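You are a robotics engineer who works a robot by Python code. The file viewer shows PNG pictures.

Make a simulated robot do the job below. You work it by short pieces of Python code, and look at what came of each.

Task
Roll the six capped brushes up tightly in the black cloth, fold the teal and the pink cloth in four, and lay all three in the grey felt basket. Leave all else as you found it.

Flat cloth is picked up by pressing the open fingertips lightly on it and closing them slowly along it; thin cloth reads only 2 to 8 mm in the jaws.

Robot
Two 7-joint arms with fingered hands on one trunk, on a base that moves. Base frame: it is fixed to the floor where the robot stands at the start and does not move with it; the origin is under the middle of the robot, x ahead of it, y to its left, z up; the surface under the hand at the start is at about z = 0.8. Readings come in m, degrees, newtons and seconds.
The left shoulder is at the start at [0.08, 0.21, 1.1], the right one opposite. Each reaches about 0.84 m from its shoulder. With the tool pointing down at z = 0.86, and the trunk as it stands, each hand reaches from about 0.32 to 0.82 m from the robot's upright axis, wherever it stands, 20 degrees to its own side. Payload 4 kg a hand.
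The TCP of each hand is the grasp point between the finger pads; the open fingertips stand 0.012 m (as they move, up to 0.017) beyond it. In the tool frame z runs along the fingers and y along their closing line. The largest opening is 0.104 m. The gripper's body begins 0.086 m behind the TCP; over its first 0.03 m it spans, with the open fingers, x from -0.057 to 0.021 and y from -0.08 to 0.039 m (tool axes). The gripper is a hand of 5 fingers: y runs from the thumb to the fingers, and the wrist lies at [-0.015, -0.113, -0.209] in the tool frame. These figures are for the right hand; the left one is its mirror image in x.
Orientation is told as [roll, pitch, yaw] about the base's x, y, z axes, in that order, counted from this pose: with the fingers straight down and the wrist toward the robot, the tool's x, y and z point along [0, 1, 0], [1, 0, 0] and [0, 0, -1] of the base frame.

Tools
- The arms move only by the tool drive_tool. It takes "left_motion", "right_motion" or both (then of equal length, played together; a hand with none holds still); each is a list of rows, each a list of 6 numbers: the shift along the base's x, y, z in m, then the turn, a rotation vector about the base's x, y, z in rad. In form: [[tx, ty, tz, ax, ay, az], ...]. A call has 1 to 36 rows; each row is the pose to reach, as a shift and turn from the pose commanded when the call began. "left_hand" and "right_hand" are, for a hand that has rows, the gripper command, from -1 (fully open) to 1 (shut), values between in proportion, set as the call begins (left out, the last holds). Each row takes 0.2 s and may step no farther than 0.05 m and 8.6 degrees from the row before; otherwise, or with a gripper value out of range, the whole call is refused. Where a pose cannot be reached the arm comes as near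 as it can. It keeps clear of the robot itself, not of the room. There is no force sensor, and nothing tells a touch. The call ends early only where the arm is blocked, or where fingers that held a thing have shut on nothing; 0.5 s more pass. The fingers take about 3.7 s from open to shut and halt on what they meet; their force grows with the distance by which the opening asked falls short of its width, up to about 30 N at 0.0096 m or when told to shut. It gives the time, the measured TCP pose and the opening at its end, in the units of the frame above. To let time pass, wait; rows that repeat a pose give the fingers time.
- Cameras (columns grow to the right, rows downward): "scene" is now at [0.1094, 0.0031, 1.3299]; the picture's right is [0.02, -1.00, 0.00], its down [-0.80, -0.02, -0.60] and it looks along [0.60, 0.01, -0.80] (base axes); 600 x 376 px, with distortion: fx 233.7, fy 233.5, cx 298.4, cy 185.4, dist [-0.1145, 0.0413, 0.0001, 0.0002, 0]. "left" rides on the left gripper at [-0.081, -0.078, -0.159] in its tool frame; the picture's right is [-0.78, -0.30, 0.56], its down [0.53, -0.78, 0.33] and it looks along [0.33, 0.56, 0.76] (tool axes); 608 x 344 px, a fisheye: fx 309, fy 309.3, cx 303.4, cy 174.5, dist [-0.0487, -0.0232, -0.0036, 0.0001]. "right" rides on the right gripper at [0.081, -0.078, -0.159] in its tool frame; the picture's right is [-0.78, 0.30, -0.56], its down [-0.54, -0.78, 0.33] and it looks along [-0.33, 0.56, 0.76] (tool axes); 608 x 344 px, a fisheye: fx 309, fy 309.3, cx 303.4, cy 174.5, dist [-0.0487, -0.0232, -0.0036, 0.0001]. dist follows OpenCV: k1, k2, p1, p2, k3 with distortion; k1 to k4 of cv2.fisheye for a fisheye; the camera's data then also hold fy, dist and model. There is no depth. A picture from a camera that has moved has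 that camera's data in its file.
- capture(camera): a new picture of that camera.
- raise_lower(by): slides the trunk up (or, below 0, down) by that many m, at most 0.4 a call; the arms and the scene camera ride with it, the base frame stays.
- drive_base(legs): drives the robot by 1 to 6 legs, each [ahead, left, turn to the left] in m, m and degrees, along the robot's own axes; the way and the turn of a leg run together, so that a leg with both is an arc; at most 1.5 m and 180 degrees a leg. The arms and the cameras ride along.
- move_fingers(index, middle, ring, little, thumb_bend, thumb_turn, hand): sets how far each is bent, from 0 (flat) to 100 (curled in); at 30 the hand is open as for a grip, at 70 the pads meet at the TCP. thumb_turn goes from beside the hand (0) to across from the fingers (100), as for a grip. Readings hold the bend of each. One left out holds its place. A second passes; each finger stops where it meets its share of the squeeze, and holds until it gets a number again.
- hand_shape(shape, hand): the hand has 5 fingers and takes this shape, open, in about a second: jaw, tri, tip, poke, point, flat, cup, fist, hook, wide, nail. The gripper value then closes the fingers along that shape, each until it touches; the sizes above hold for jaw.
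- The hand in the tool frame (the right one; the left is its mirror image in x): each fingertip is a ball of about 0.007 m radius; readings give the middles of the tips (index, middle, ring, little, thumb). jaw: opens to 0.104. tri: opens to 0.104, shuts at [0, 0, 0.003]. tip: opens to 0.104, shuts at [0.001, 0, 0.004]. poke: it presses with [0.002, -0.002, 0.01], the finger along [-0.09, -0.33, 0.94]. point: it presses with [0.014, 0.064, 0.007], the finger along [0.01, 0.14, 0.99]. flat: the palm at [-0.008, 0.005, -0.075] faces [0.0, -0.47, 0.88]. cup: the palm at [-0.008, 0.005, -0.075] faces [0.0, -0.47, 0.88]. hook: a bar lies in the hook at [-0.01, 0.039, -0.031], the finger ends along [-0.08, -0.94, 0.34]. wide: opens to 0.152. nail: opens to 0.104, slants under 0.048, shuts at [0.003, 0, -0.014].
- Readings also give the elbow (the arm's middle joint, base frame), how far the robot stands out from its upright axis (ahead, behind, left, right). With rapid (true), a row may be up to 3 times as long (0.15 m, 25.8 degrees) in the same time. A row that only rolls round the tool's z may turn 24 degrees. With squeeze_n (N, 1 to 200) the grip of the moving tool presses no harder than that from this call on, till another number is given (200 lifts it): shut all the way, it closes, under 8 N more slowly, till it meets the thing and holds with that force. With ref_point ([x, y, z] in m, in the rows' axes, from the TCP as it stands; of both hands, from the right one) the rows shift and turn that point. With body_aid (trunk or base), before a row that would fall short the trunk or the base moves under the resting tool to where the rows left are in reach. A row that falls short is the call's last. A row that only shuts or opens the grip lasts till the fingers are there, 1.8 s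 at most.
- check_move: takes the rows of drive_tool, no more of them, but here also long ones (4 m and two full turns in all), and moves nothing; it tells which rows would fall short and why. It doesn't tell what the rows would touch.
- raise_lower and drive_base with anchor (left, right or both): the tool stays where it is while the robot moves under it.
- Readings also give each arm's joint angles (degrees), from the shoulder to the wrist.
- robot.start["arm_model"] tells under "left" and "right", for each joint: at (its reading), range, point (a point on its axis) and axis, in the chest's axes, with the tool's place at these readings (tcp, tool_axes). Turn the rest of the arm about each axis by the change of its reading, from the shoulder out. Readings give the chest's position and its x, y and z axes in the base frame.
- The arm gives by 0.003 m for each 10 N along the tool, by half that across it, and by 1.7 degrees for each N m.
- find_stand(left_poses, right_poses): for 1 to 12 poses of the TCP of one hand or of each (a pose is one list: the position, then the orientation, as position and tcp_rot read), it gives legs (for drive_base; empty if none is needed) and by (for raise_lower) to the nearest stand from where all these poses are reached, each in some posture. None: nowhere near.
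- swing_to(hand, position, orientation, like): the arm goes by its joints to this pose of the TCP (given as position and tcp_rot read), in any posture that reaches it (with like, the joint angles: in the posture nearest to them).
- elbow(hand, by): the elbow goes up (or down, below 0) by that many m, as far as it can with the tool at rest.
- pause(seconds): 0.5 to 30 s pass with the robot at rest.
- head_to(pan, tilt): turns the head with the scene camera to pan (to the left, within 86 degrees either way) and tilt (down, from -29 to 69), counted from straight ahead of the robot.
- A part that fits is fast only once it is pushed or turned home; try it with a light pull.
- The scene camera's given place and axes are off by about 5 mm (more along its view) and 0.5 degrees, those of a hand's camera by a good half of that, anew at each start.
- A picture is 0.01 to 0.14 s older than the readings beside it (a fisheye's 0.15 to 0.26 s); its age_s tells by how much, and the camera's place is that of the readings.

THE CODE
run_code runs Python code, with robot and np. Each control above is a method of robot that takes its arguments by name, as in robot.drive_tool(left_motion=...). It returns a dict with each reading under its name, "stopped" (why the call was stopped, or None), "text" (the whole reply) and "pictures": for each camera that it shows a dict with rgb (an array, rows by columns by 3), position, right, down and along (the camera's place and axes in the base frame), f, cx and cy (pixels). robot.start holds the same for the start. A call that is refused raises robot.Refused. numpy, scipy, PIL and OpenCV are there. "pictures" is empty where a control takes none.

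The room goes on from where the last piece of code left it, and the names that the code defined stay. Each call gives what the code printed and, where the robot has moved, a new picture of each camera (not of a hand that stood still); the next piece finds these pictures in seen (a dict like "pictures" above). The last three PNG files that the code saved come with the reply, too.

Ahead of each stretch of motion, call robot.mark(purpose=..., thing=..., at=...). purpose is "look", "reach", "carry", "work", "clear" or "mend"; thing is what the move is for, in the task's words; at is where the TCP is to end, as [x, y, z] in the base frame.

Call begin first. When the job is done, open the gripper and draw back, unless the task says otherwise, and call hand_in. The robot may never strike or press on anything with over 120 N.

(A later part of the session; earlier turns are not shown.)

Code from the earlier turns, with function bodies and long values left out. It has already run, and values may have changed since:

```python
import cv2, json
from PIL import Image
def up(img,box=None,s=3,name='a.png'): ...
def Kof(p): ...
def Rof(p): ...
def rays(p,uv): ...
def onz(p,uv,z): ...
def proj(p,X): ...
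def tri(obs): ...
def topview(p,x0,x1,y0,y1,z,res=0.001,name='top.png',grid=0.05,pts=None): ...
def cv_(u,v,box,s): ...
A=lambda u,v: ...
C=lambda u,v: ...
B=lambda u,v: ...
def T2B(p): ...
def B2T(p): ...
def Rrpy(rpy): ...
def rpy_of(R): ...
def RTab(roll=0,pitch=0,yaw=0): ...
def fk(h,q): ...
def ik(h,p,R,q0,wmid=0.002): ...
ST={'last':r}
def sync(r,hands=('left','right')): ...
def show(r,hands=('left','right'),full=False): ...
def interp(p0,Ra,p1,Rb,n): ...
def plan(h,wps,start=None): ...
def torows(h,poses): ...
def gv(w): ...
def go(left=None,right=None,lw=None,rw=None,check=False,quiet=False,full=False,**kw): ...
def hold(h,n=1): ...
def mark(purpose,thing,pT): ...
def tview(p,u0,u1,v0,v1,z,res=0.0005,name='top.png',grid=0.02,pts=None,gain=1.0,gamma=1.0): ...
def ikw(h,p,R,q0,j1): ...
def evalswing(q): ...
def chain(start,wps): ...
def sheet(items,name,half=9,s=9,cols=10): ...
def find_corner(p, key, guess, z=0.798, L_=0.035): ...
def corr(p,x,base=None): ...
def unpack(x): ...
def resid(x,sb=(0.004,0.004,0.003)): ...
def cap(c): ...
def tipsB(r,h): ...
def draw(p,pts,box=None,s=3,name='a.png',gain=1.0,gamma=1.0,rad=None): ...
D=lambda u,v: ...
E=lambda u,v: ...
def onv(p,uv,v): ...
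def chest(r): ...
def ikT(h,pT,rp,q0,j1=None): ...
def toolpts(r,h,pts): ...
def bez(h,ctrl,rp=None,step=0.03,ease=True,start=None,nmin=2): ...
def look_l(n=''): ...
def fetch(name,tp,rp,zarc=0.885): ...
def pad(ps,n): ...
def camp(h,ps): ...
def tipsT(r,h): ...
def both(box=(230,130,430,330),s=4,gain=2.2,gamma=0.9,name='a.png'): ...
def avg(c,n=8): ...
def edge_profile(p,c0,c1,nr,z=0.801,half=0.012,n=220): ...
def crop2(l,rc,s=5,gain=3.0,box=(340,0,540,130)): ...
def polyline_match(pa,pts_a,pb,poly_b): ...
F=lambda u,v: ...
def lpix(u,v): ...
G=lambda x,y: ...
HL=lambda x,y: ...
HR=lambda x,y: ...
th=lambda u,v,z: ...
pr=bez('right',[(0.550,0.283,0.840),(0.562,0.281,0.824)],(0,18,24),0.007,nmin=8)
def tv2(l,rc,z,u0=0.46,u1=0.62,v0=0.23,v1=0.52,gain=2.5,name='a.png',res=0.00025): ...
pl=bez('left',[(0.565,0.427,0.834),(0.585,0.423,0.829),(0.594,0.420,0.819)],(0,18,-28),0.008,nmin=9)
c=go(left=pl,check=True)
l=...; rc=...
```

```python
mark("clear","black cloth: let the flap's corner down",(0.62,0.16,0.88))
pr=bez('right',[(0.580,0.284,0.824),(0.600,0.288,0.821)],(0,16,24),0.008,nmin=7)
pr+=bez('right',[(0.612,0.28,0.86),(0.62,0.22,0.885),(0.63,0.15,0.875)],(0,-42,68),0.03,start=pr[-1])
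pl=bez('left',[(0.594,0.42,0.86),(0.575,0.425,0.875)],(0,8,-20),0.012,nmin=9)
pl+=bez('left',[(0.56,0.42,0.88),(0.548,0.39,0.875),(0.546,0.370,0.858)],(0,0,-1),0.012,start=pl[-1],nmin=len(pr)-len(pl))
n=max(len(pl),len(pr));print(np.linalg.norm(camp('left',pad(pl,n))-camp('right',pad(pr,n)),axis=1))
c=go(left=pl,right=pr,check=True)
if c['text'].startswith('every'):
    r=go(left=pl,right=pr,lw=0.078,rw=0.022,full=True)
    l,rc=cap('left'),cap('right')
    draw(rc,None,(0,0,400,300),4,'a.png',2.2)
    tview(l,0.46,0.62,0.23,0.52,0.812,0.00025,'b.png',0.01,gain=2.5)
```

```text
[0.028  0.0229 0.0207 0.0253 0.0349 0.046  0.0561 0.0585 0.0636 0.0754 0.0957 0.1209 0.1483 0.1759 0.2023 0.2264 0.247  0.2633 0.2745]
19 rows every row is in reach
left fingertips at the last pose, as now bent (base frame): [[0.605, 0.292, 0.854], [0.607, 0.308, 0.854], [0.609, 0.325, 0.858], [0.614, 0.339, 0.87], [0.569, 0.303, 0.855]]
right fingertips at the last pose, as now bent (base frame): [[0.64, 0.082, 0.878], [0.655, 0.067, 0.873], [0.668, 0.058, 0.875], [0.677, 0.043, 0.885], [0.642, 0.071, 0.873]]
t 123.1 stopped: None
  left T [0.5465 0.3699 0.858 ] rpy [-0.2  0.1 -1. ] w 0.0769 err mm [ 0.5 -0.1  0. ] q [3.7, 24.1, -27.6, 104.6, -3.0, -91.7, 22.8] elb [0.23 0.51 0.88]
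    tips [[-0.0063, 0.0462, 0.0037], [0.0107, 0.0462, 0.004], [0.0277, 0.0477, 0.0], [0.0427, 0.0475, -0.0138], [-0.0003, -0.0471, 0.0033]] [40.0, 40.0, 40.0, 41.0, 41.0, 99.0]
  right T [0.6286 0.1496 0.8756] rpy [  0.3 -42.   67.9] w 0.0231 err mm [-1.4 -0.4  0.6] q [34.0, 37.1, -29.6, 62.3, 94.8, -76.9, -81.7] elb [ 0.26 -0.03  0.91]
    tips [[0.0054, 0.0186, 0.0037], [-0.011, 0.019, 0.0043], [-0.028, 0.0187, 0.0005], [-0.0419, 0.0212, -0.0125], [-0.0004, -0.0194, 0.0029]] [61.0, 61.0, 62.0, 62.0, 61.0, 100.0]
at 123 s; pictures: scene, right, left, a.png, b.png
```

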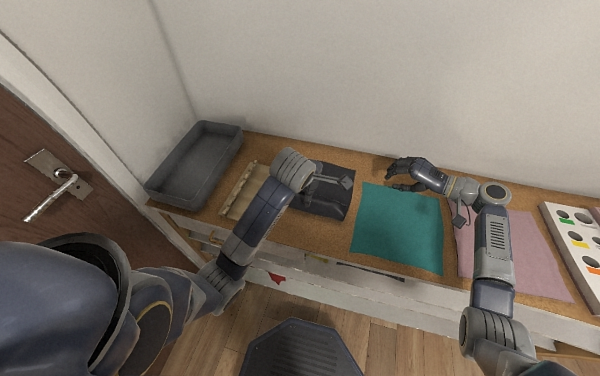

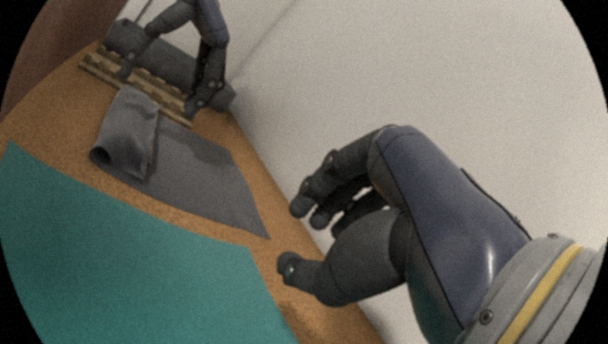

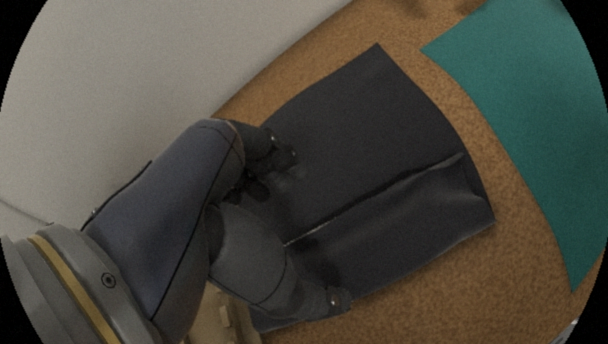

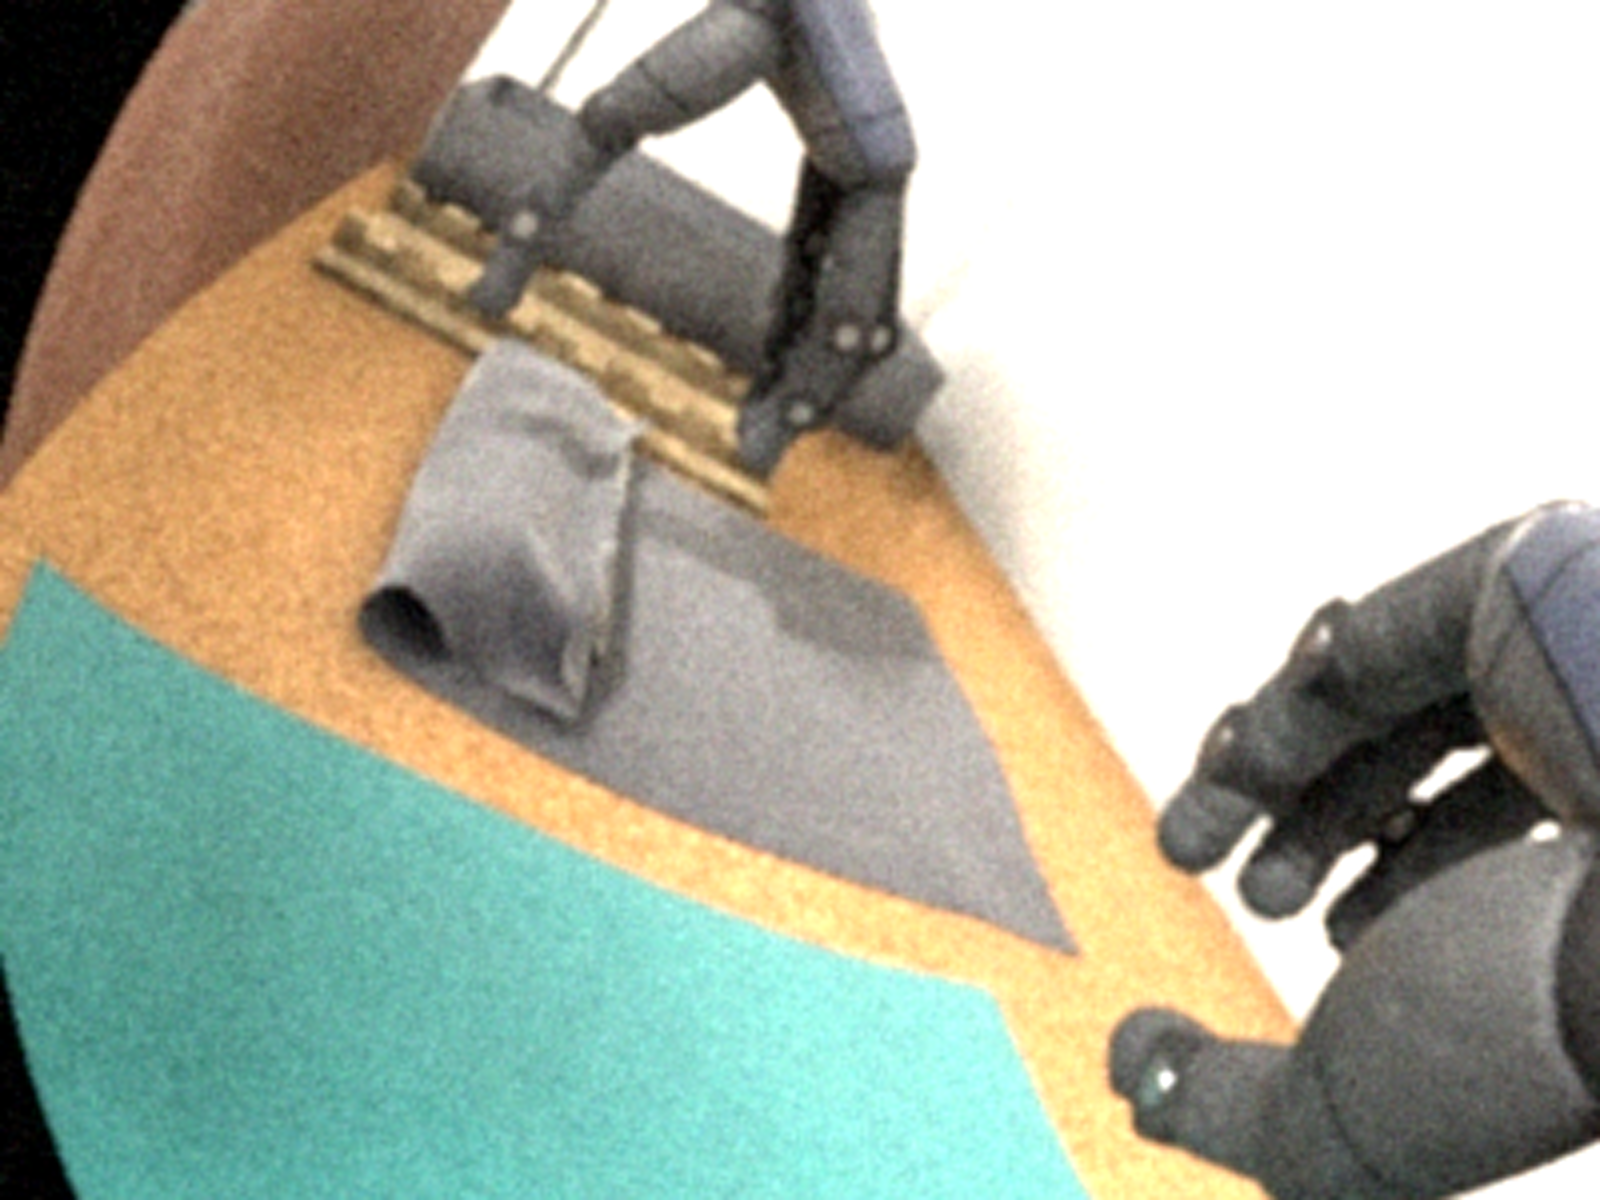

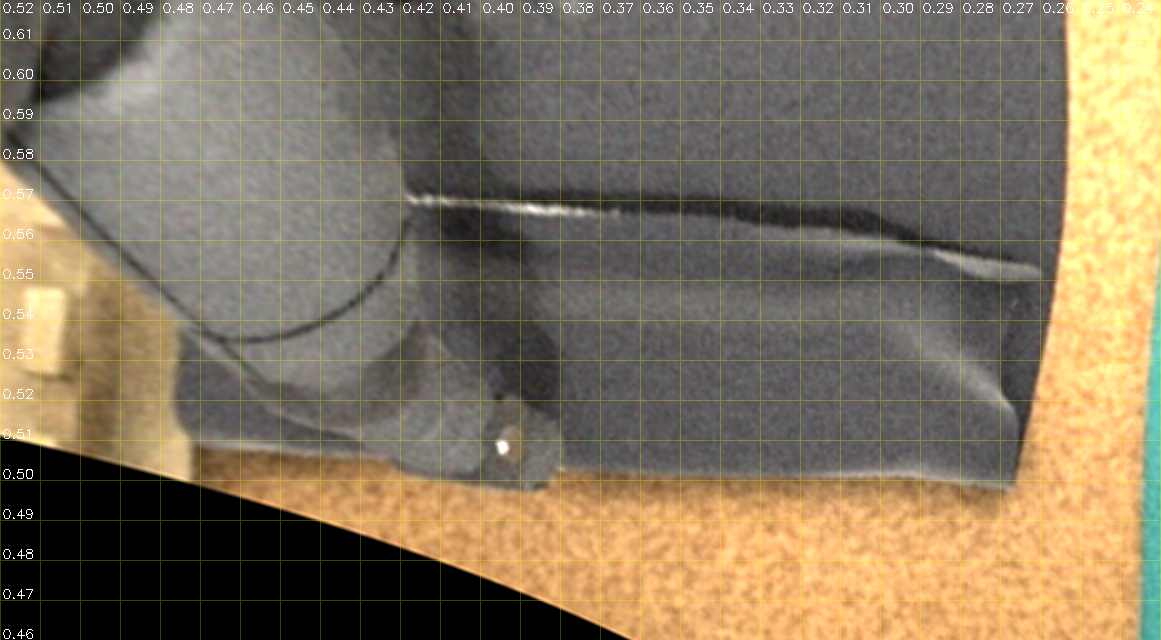

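```python
RV=0.366;RY=-3.0
def tcp_from(tip,uz,th,w,v=None):
    """TCP (table frame) that puts the fingertips ('f') or the thumb ('t') at (u,z), at pitch th and opening w"""
    y,z=((w/2+0.0075,0.004) if tip=='f' else (-w/2-0.008,0.003));t=np.radians(th)
    return (uz[0]-(y*np.cos(t)-z*np.sin(t)),RV if v is None else v,uz[1]-(-y*np.sin(t)-z*np.cos(t)))
def side(rc,name=None,uc=0.55,vc=0.30,half=0.075,px=640,gain=2.0,pts=None):
    """upright pinhole view from a camera toward a point"""
    o=rc['position'];a=T2B((uc,vc,0.825))-o;dist=np.linalg.norm(a);a/=dist
    rt=np.cross(a,[0,0,1.]);rt/=np.linalg.norm(rt);dn=np.cross(a,rt)
    xs=np.linspace(-half,half,px);ys=np.linspace(-half*0.8,half*0.7,int(px*0.75));X,Y=np.meshgrid(xs,ys)
    Pw=o+a*dist+X[...,None]*rt+Y[...,None]*dn
    uv=proj(rc,Pw.reshape(-1,3)).reshape(X.shape+(2,)).astype(np.float32)
    im=cv2.remap(np.clip(rc['rgb']*gain,0,255).astype(np.uint8),uv[...,0],uv[...,1],cv2.INTER_CUBIC)
    if pts is not None:
        for q in pts:
            d=np.array(q)-o;s=dist/(d@a);cv2.drawMarker(im,(int((d@rt*s+half)/2/half*px),int((d@dn*s+half*0.8)/2/half*px)),(255,255,0),cv2.MARKER_CROSS,6,1)
    if name: Image.fromarray(im).save(name)
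    return im
def look_roll(uc=0.54,name='a.png',z=0.815):
    l,rc=cap('left'),cap('right');r=ST['last']
    a=side(rc,None,uc,0.33,0.07,800,2.0,tipsB(r,'left'))
    tview(l,uc-0.075,uc+0.075,0.235,0.46,z,0.00025,'t.png',0.01,gain=2.6);b=np.array(Image.open('t.png'))
    import os;os.remove('t.png')
    h_=min(a.shape[0],b.shape[0]);Image.fromarray(np.hstack([a[:h_],b[:h_]])).save(name);return l,rc
tp=tcp_from('f',(0.557,0.8235),-10,0.053);print(tp)
mark("reach","black cloth with the brushes in it",tp)
r=go(left=plan('left',[((tp[0],tp[1],tp[2]+0.016),(0,-10,RY),0.008,5),(tp,None,0.004)]),lw=0.053,full=True)
print(tipsT(r,'left'))
l,rc=look_roll()
```

```text
(np.float64(0.5228219436869173), 0.366, np.float64(0.8215351929713732))
t 125.4 stopped: None
  left T [0.5227 0.3665 0.8219] rpy [-0.1 -9.9 -2.7] w 0.0522 err mm [-0.1  0.5  0.4] q [6.1, 6.2, -30.2, 110.8, -13.4, -72.1, 21.1] elb [0.14 0.5  0.86]
    tips [[-0.0066, 0.0333, 0.0037], [0.0114, 0.0342, 0.0037], [0.0282, 0.0343, -0.0003], [0.0426, 0.036, -0.0117], [0.0, -0.0342, 0.0027]] [50.0, 50.0, 50.0, 50.0, 50.0, 100.0]
[[0.5558 0.3583 0.824 ]
 [0.5575 0.3763 0.8241]
 [0.5577 0.3931 0.828 ]
 [0.5581 0.4075 0.8395]
 [0.4895 0.3681 0.8134]]
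at 125 s; pictures: scene, left, a.png
```

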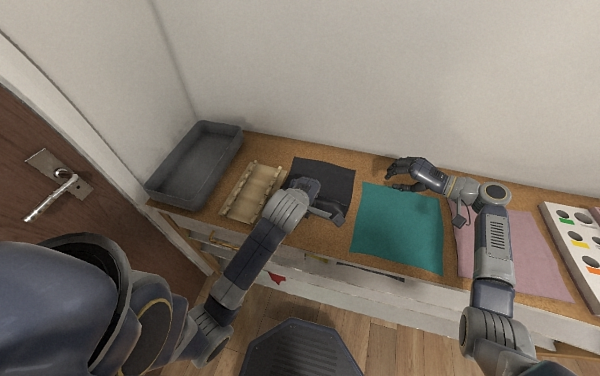

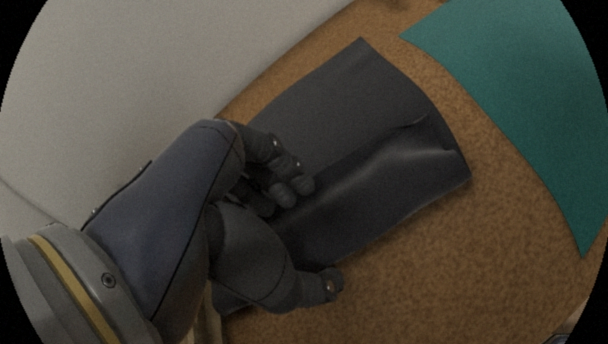

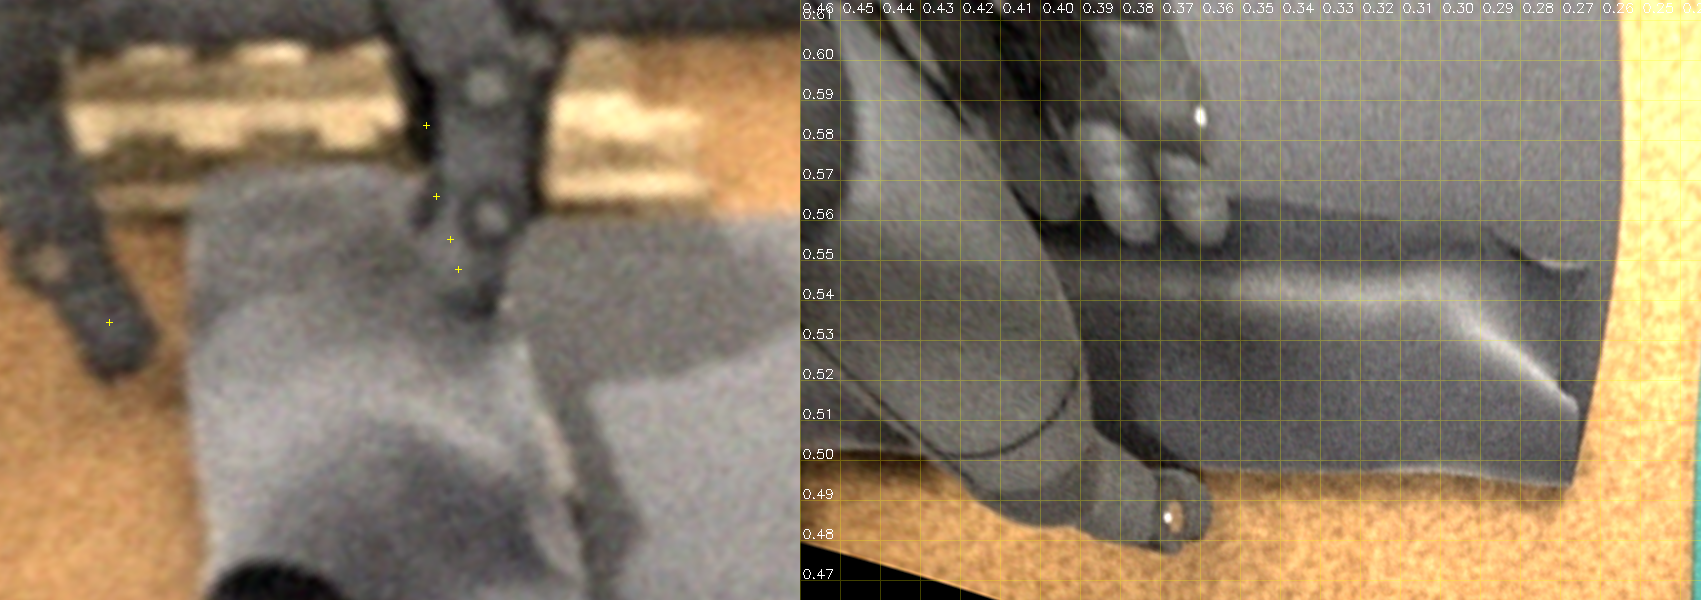

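```python
mark("work","black cloth: tuck the flap down in front of the brushes",tcp_from('f',(0.578,0.811),5,0.053))
arc=[((0.557,0.8212),-10),((0.558,0.8203),-9.5),((0.562,0.8203),-8),((0.566,0.8198),-6),((0.570,0.8183),-3.5),((0.5735,0.816),-1),((0.5765,0.8132),2),((0.578,0.8108),5)]
pl=plan('left',[(tcp_from('f',uz,t,0.053),(0,t,RY),0.02) for uz,t in arc])
r=go(left=pl,full=True);print(tipsT(r,'left'))
l,rc=look_roll()
```

```text
t 127.4 stopped: None
  left T [0.5445 0.3664 0.8175] rpy [-0.1  4.9 -2.6] w 0.0524 err mm [ 0.   0.4 -0.2] q [3.9, 22.7, -27.5, 98.8, -0.8, -88.7, 21.3] elb [0.22 0.51 0.88]
    tips [[-0.0066, 0.0333, 0.0037], [0.0104, 0.0323, 0.0042], [0.0282, 0.0343, -0.0003], [0.0426, 0.036, -0.0117], [0.0, -0.0342, 0.0027]] [50.0, 50.0, 50.0, 50.0, 50.0, 100.0]
[[0.577  0.3583 0.811 ]
 [0.5767 0.3753 0.8105]
 [0.5799 0.393  0.8148]
 [0.5832 0.4073 0.826 ]
 [0.5102 0.368  0.8177]]
at 127 s; pictures: scene, left, a.png
```

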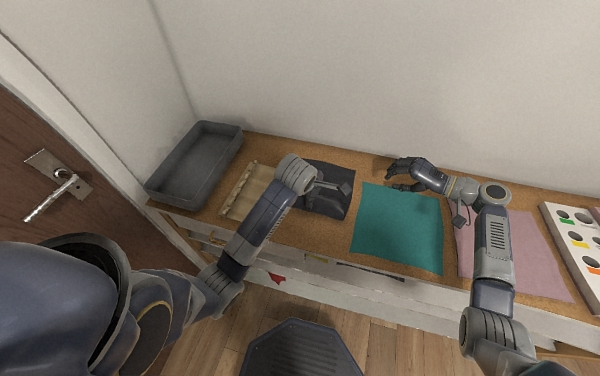

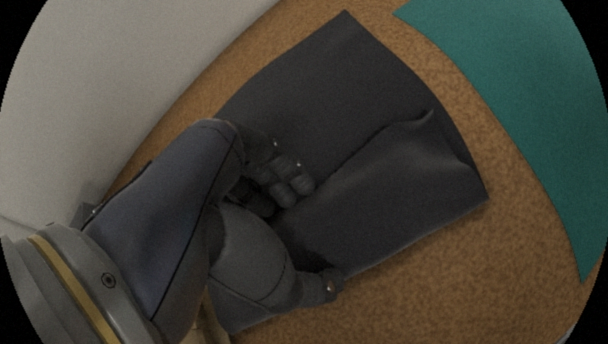

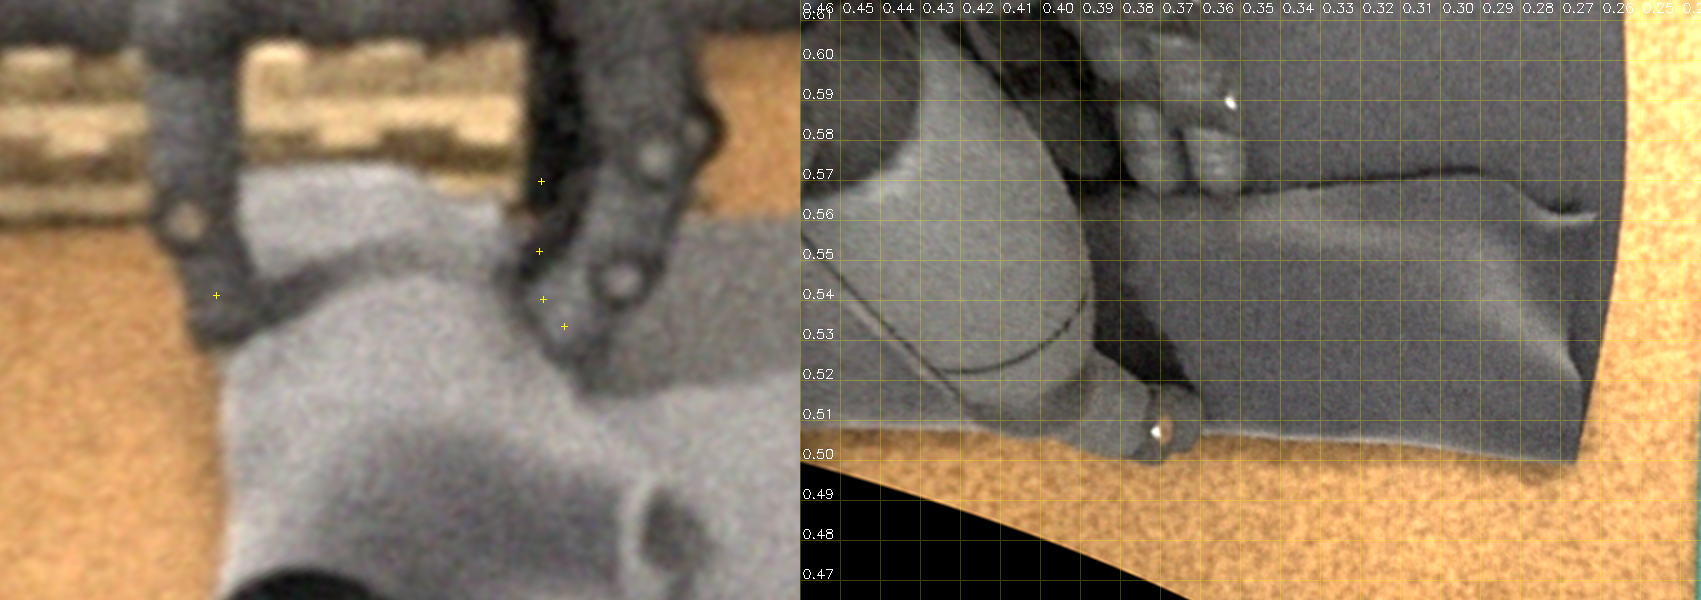

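```python
mark("work","black cloth: squeeze the brushes into a round bundle",(0.537,RV,0.8152))
pl=plan('left',[((0.5425,RV,0.8152),(0,-1,RY),0.01,2),((0.5375,RV,0.8152),None,0.002,3),((0.5375,RV,0.8152),None,0.002,3)])
r=go(left=pl,lw=0,squeeze_n=8,full=True);print(tipsT(r,'left'))
l,rc=look_roll()
```

```text
t 129.5 stopped: None
  left T [0.5393 0.3662 0.821 ] rpy [ 0.1 -1.5 -2.6] w 0.0321 err mm [1.8 0.2 5.8] q [4.7, 17.0, -28.7, 103.8, -5.9, -82.7, 21.3] elb [0.19 0.5  0.87]
    tips [[-0.0064, 0.0212, 0.0048], [0.011, 0.024, 0.0038], [0.0285, 0.015, 0.0003], [0.0416, 0.0167, -0.0116], [0.0003, -0.0292, 0.0035]] [59.0, 57.0, 65.0, 64.0, 55.0, 100.0]
[[0.5603 0.3588 0.8167]
 [0.5638 0.3761 0.8178]
 [0.5556 0.394  0.8211]
 [0.5575 0.407  0.8331]
 [0.5102 0.3678 0.8167]]
at 129 s; pictures: scene, left, a.png
```

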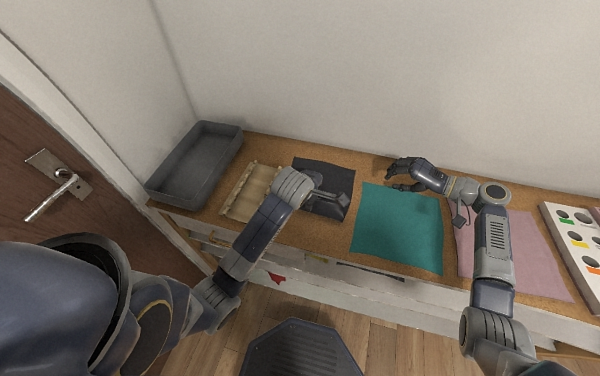

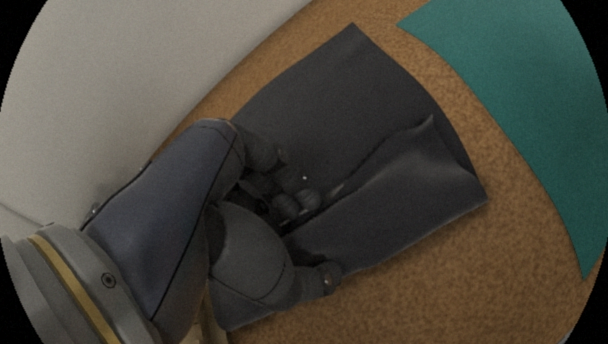

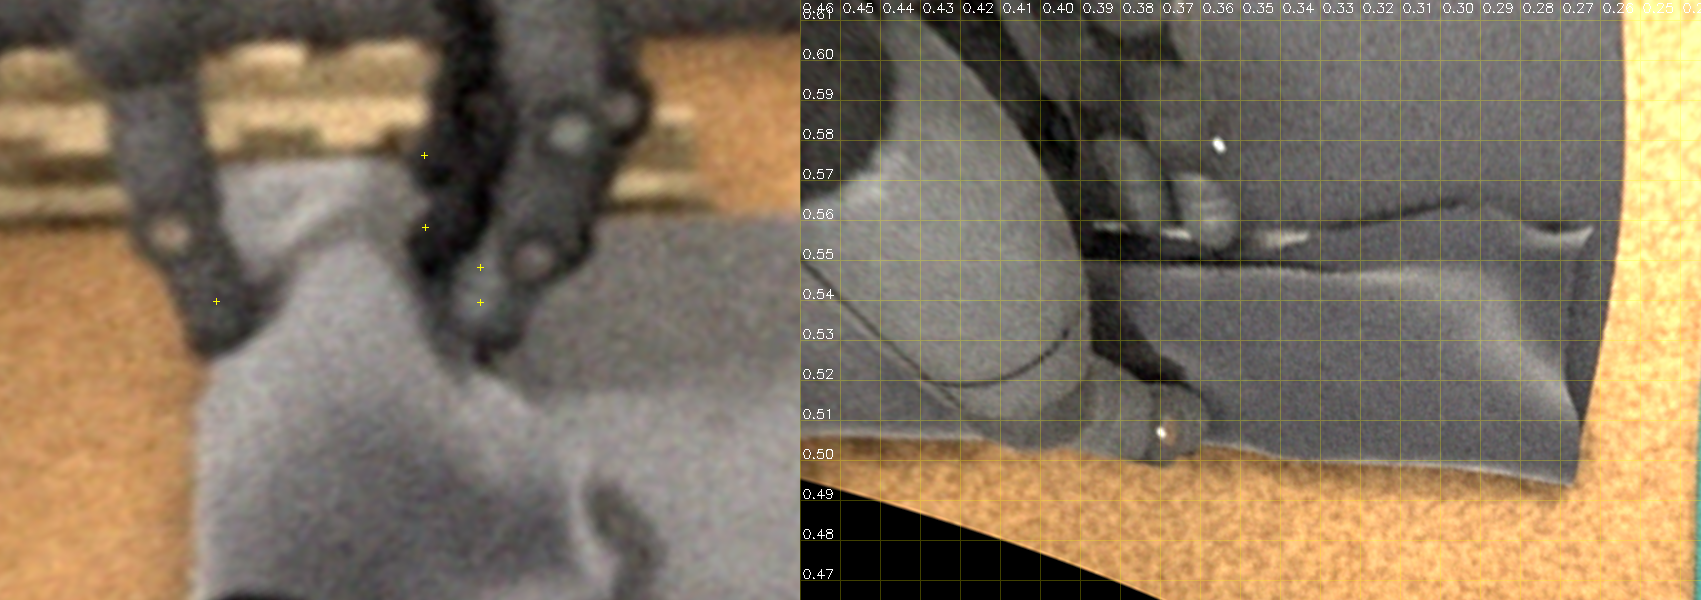

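```python
mark("mend","black cloth: grip the brushes lower to gather them",(0.533,RV,0.8138))
pl=plan('left',[((0.538,RV,0.825),(0,0,RY),0.006,2),((0.534,RV,0.825),None,0.002,3),((0.533,RV,0.8138),None,0.003)])
r=go(left=pl,lw=0.066,full=True);print(tipsT(r,'left'))
l,rc=look_roll(name='a.png')
```

```text
t 131.6 stopped: None
  left T [0.533  0.3669 0.8142] rpy [-0.1 -0.1 -2.6] w 0.0665 err mm [0.  0.9 0.4] q [4.8, 16.2, -28.5, 103.9, -5.4, -83.3, 21.1] elb [0.19 0.5  0.87]
    tips [[-0.006, 0.0398, 0.0042], [0.0114, 0.04, 0.0031], [0.0284, 0.0411, 0.0006], [0.0423, 0.0418, -0.0113], [-0.0003, -0.0413, 0.0032]] [44.0, 44.0, 45.0, 44.0, 44.0, 99.0]
[[0.5725 0.3591 0.8101]
 [0.5735 0.3765 0.8111]
 [0.5754 0.3934 0.8136]
 [0.5767 0.4073 0.8255]
 [0.4918 0.3685 0.8109]]
at 132 s; pictures: scene, left, a.png
```

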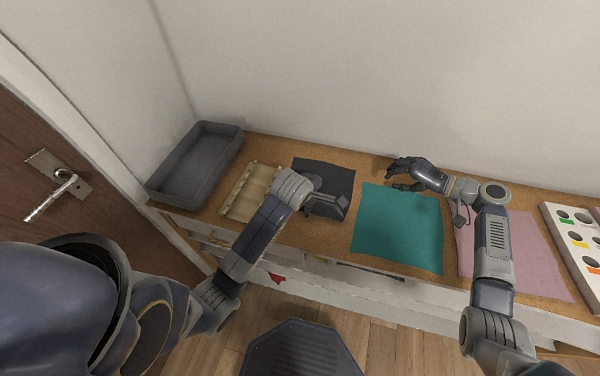

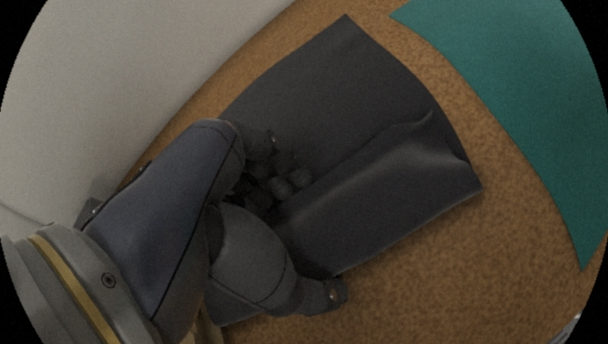

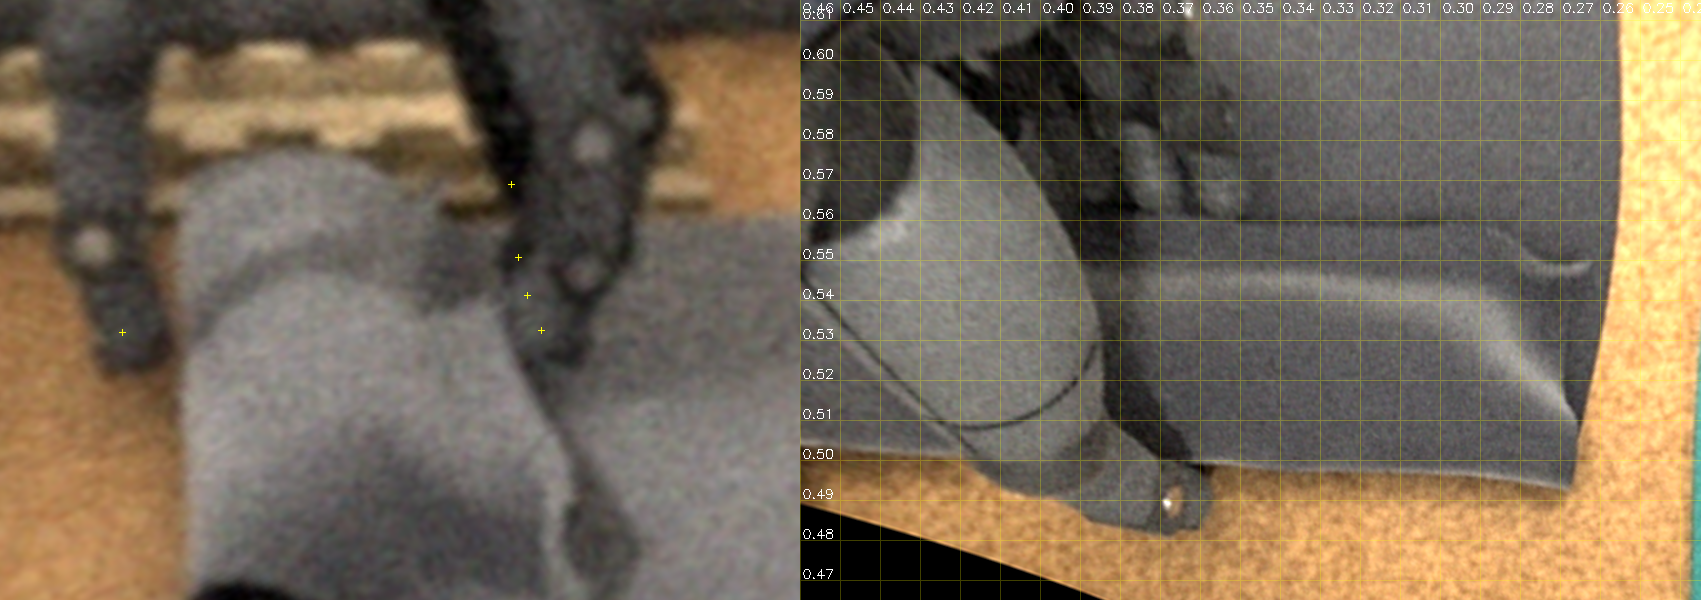

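```python
mark("work","black cloth: squeeze the brushes into a round bundle",(0.528,RV,0.8138))
pl=plan('left',[((0.533,RV,0.8138),None,0.01,2),((0.528,RV,0.8138),None,0.002,4),((0.528,RV,0.8138),None,0.002,3)])
r=go(left=pl,lw=0,squeeze_n=8,full=True);print(tipsT(r,'left'))
l,rc=look_roll(name='a.png')
```

```text
t 136.0 stopped: None
  left T [0.5294 0.3665 0.8153] rpy [-0.1 -0.4 -2.6] w 0.0528 err mm [1.4 0.5 1.5] q [4.7, 15.4, -28.6, 104.9, -6.0, -83.2, 21.1] elb [0.19 0.5  0.86]
    tips [[-0.0064, 0.0389, 0.0044], [0.0105, 0.0385, 0.0035], [0.0276, 0.0332, 0.0001], [0.042, 0.0437, -0.0125], [-0.0001, -0.0258, 0.003]] [45.0, 47.0, 50.0, 44.0, 54.0, 100.0]
[[0.568  0.3584 0.8112]
 [0.5683 0.3753 0.8121]
 [0.5638 0.3926 0.8154]
 [0.5748 0.4065 0.828 ]
 [0.5036 0.3676 0.8121]]
at 136 s; pictures: scene, left, a.png
```

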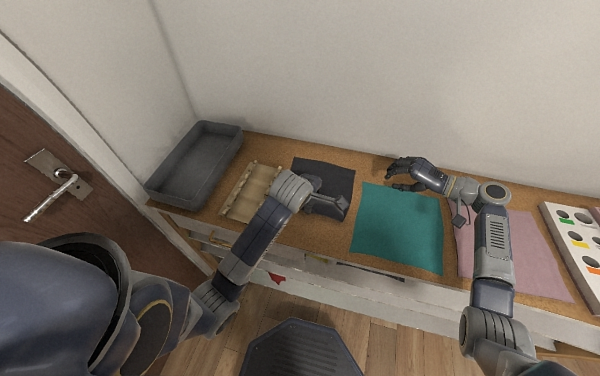

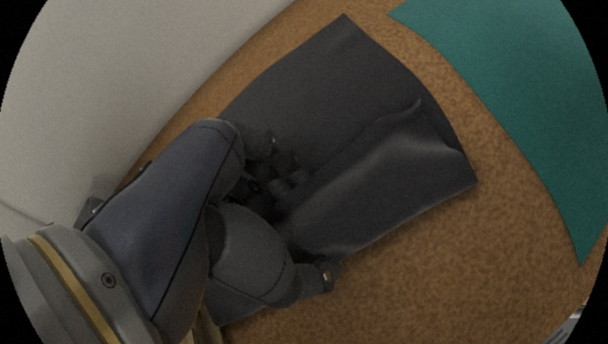

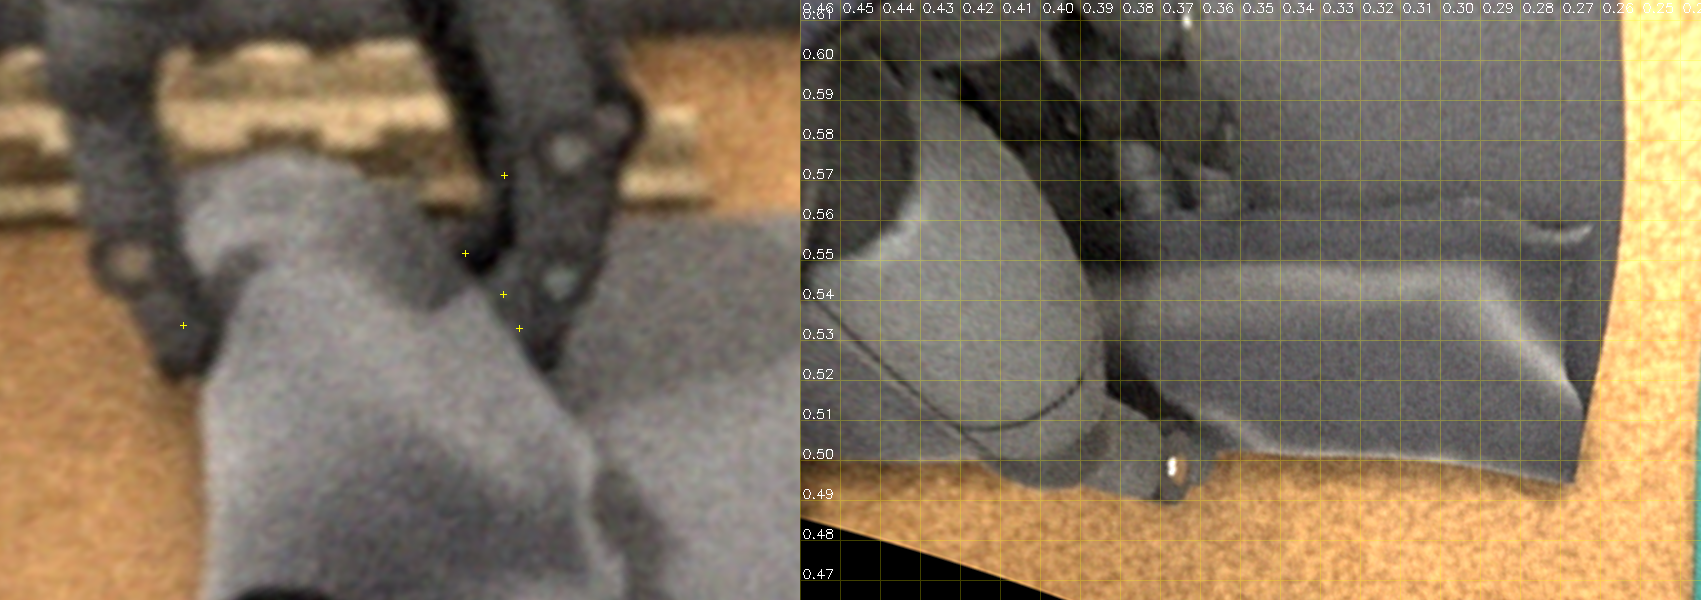

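```python
W=0.056
mark("work","black cloth: stroke the flap taut toward the front",tcp_from('f',(0.558,0.8195),-7,W))
arc=[((0.574,0.8115),0),((0.577,0.813),-1),((0.577,0.822),-7),((0.570,0.834),-14),((0.555,0.841),-18),((0.540,0.840),-18),((0.534,0.8345),-17),
     ((0.535,0.8312),-16),((0.540,0.8302),-15),((0.5445,0.8282),-13.5),((0.549,0.8242),-11),((0.553,0.8205),-8.5),((0.558,0.8192),-7)]
pl=plan('left',[(tcp_from('f',uz,t,W),(0,t,RY),0.02) for uz,t in arc])
r=go(left=pl,lw=W,full=True);print(tipsT(r,'left'))
l,rc=look_roll()
```

```text
t 139.0 stopped: None
  left T [0.5223 0.3665 0.8193] rpy [-0.  -6.9 -2.7] w 0.0562 err mm [0.  0.5 0.5] q [5.3, 8.6, -29.5, 109.6, -11.4, -75.8, 20.9] elb [0.15 0.5  0.86]
    tips [[-0.0055, 0.0347, 0.0037], [0.0109, 0.035, 0.0038], [0.0278, 0.0348, -0.0002], [0.0436, 0.0374, -0.0121], [-0.0003, -0.0358, 0.0023]] [48.0, 48.0, 49.0, 49.0, 48.0, 100.0]
[[0.5569 0.3593 0.8198]
 [0.558  0.3757 0.8197]
 [0.5581 0.3926 0.8237]
 [0.56   0.4083 0.8358]
 [0.4871 0.3678 0.8127]]
at 139 s; pictures: scene, left, a.png
```

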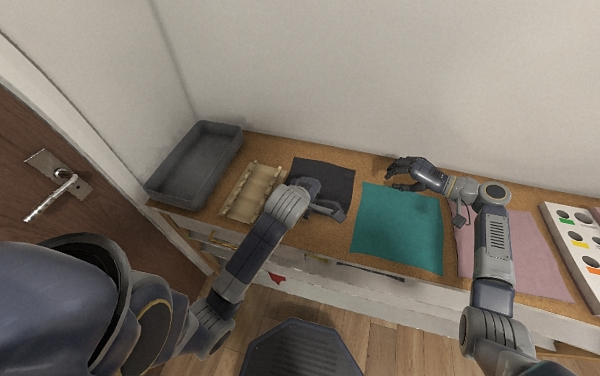

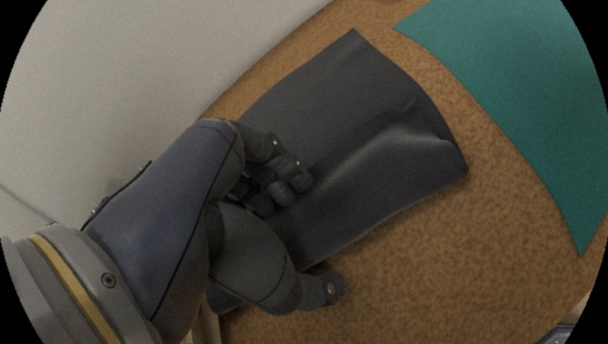

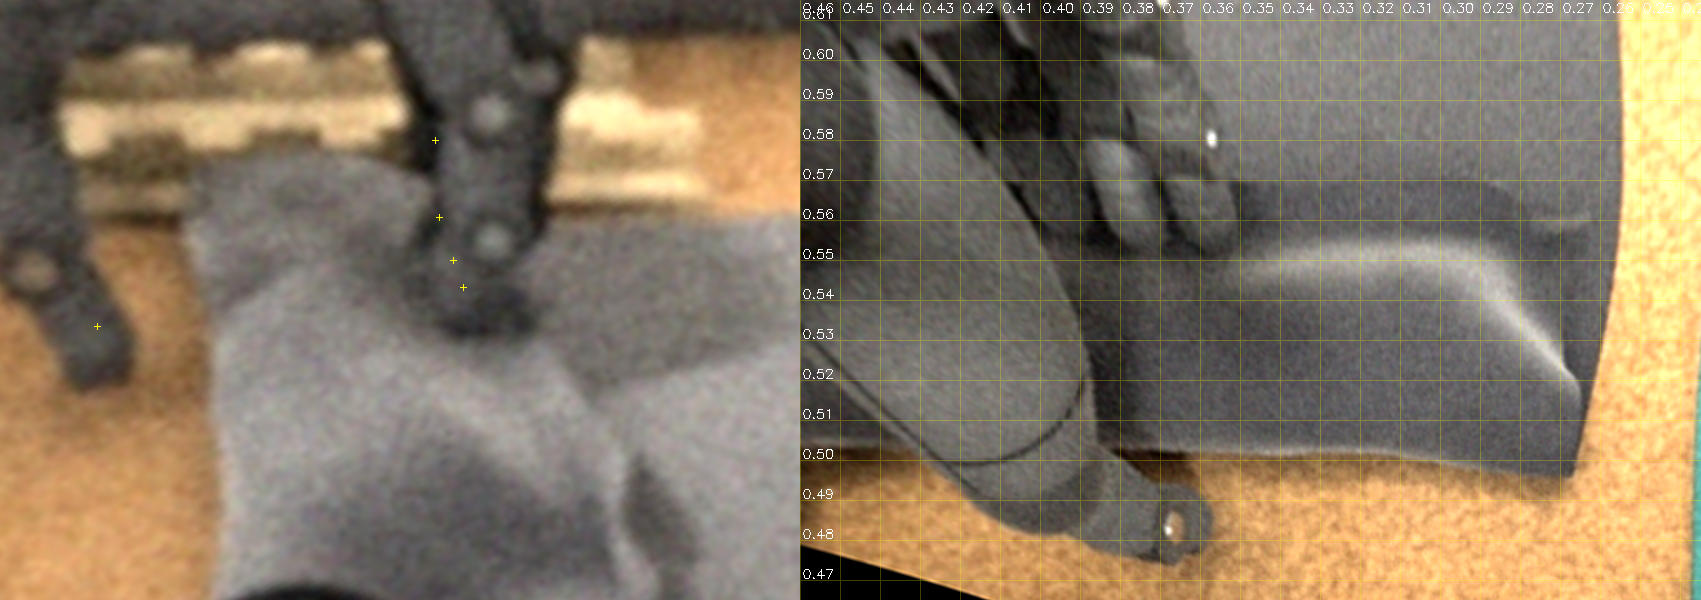

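```python
mark("work","black cloth: tuck the flap down in front of the brushes",tcp_from('f',(0.570,0.8105),-1,W))
arc=[((0.5585,0.8177),-6),((0.5615,0.8170),-5),((0.5645,0.8155),-4),((0.567,0.8135),-3),((0.569,0.8115),-2),((0.570,0.8100),-1)]
pl=plan('left',[(tcp_from('f',uz,t,W),(0,t,RY),0.02) for uz,t in arc])
r=go(left=pl,full=True);print(tipsT(r,'left'))
l,rc=look_roll()
```

```text
t 140.7 stopped: None
  left T [0.5347 0.3664 0.8135] rpy [ 0.2 -1.1 -2.7] w 0.0559 err mm [0.3 0.4 0.1] q [4.5, 15.6, -28.5, 103.9, -6.4, -82.0, 21.1] elb [0.19 0.5  0.87]
    tips [[-0.0055, 0.0347, 0.0037], [0.0109, 0.035, 0.0038], [0.0278, 0.0348, -0.0002], [0.0436, 0.0374, -0.0121], [-0.0003, -0.0358, 0.0023]] [49.0, 49.0, 49.0, 49.0, 48.0, 100.0]
[[0.5692 0.3593 0.8104]
 [0.5703 0.3757 0.8104]
 [0.5708 0.3925 0.8145]
 [0.5739 0.4082 0.8265]
 [0.499  0.3678 0.8105]]
at 141 s; pictures: scene, left, a.png
```

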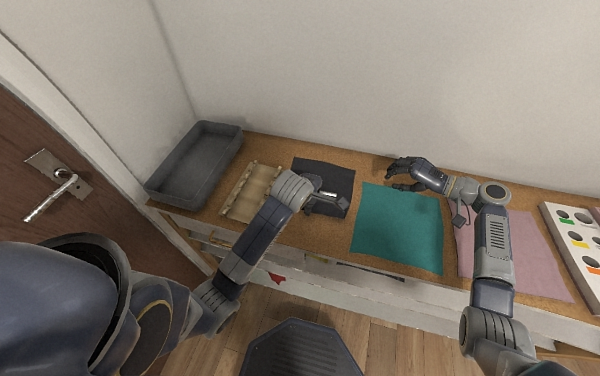

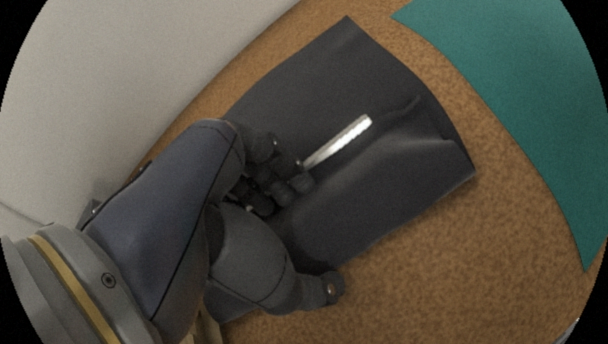

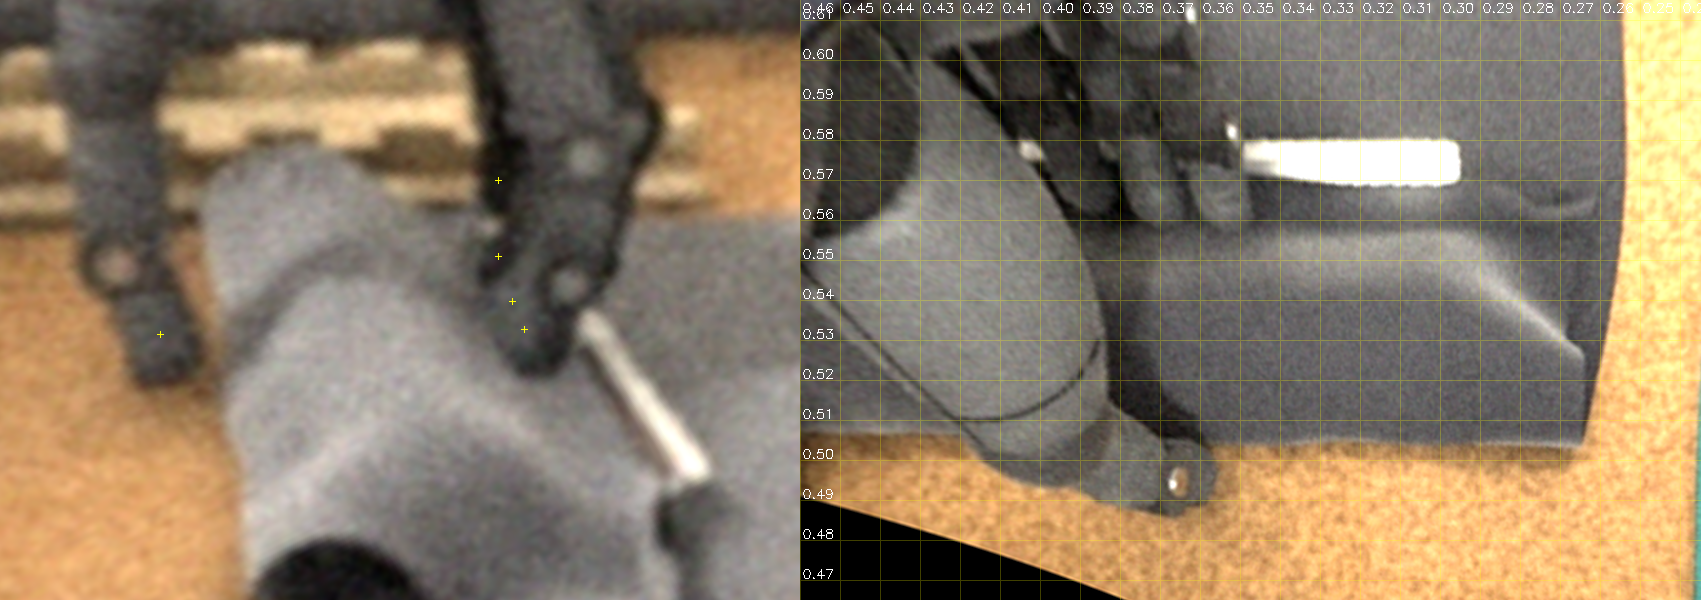

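```python
mark("mend","black cloth: lift the flap's edge over the white brush",tcp_from('f',(0.56,0.84),-8,W))
arc=[((0.566,0.8115),-2),((0.561,0.8145),-4),((0.557,0.8195),-7),((0.555,0.826),-9),((0.558,0.834),-10),((0.563,0.840),-8)]
pl=plan('left',[(tcp_from('f',uz,t,W),(0,t,RY),0.02) for uz,t in arc])
r=go(left=pl,full=True);print(tipsT(r,'left'))
l,rc=look_roll()
p=cap('scene');draw(p,None,(270,150,380,230),12,'b.png',gain=2.0);
```

```text
t 142.3 stopped: None
  left T [0.5278 0.3661 0.8391] rpy [ 0.2 -8.1 -2.7] w 0.0561 err mm [0.5 0.1 0.1] q [4.6, 11.1, -29.3, 110.9, -11.2, -78.5, 21.1] elb [0.16 0.5  0.86]
    tips [[-0.0055, 0.0347, 0.0037], [0.0109, 0.035, 0.0038], [0.0278, 0.0348, -0.0002], [0.0436, 0.0374, -0.0121], [-0.0003, -0.0358, 0.0023]] [48.0, 49.0, 49.0, 49.0, 48.0, 100.0]
[[0.5624 0.359  0.8403]
 [0.5634 0.3754 0.8403]
 [0.5635 0.3923 0.8443]
 [0.5651 0.408  0.8565]
 [0.4927 0.3675 0.8318]]
at 142 s; pictures: scene, left, a.png, b.png
```

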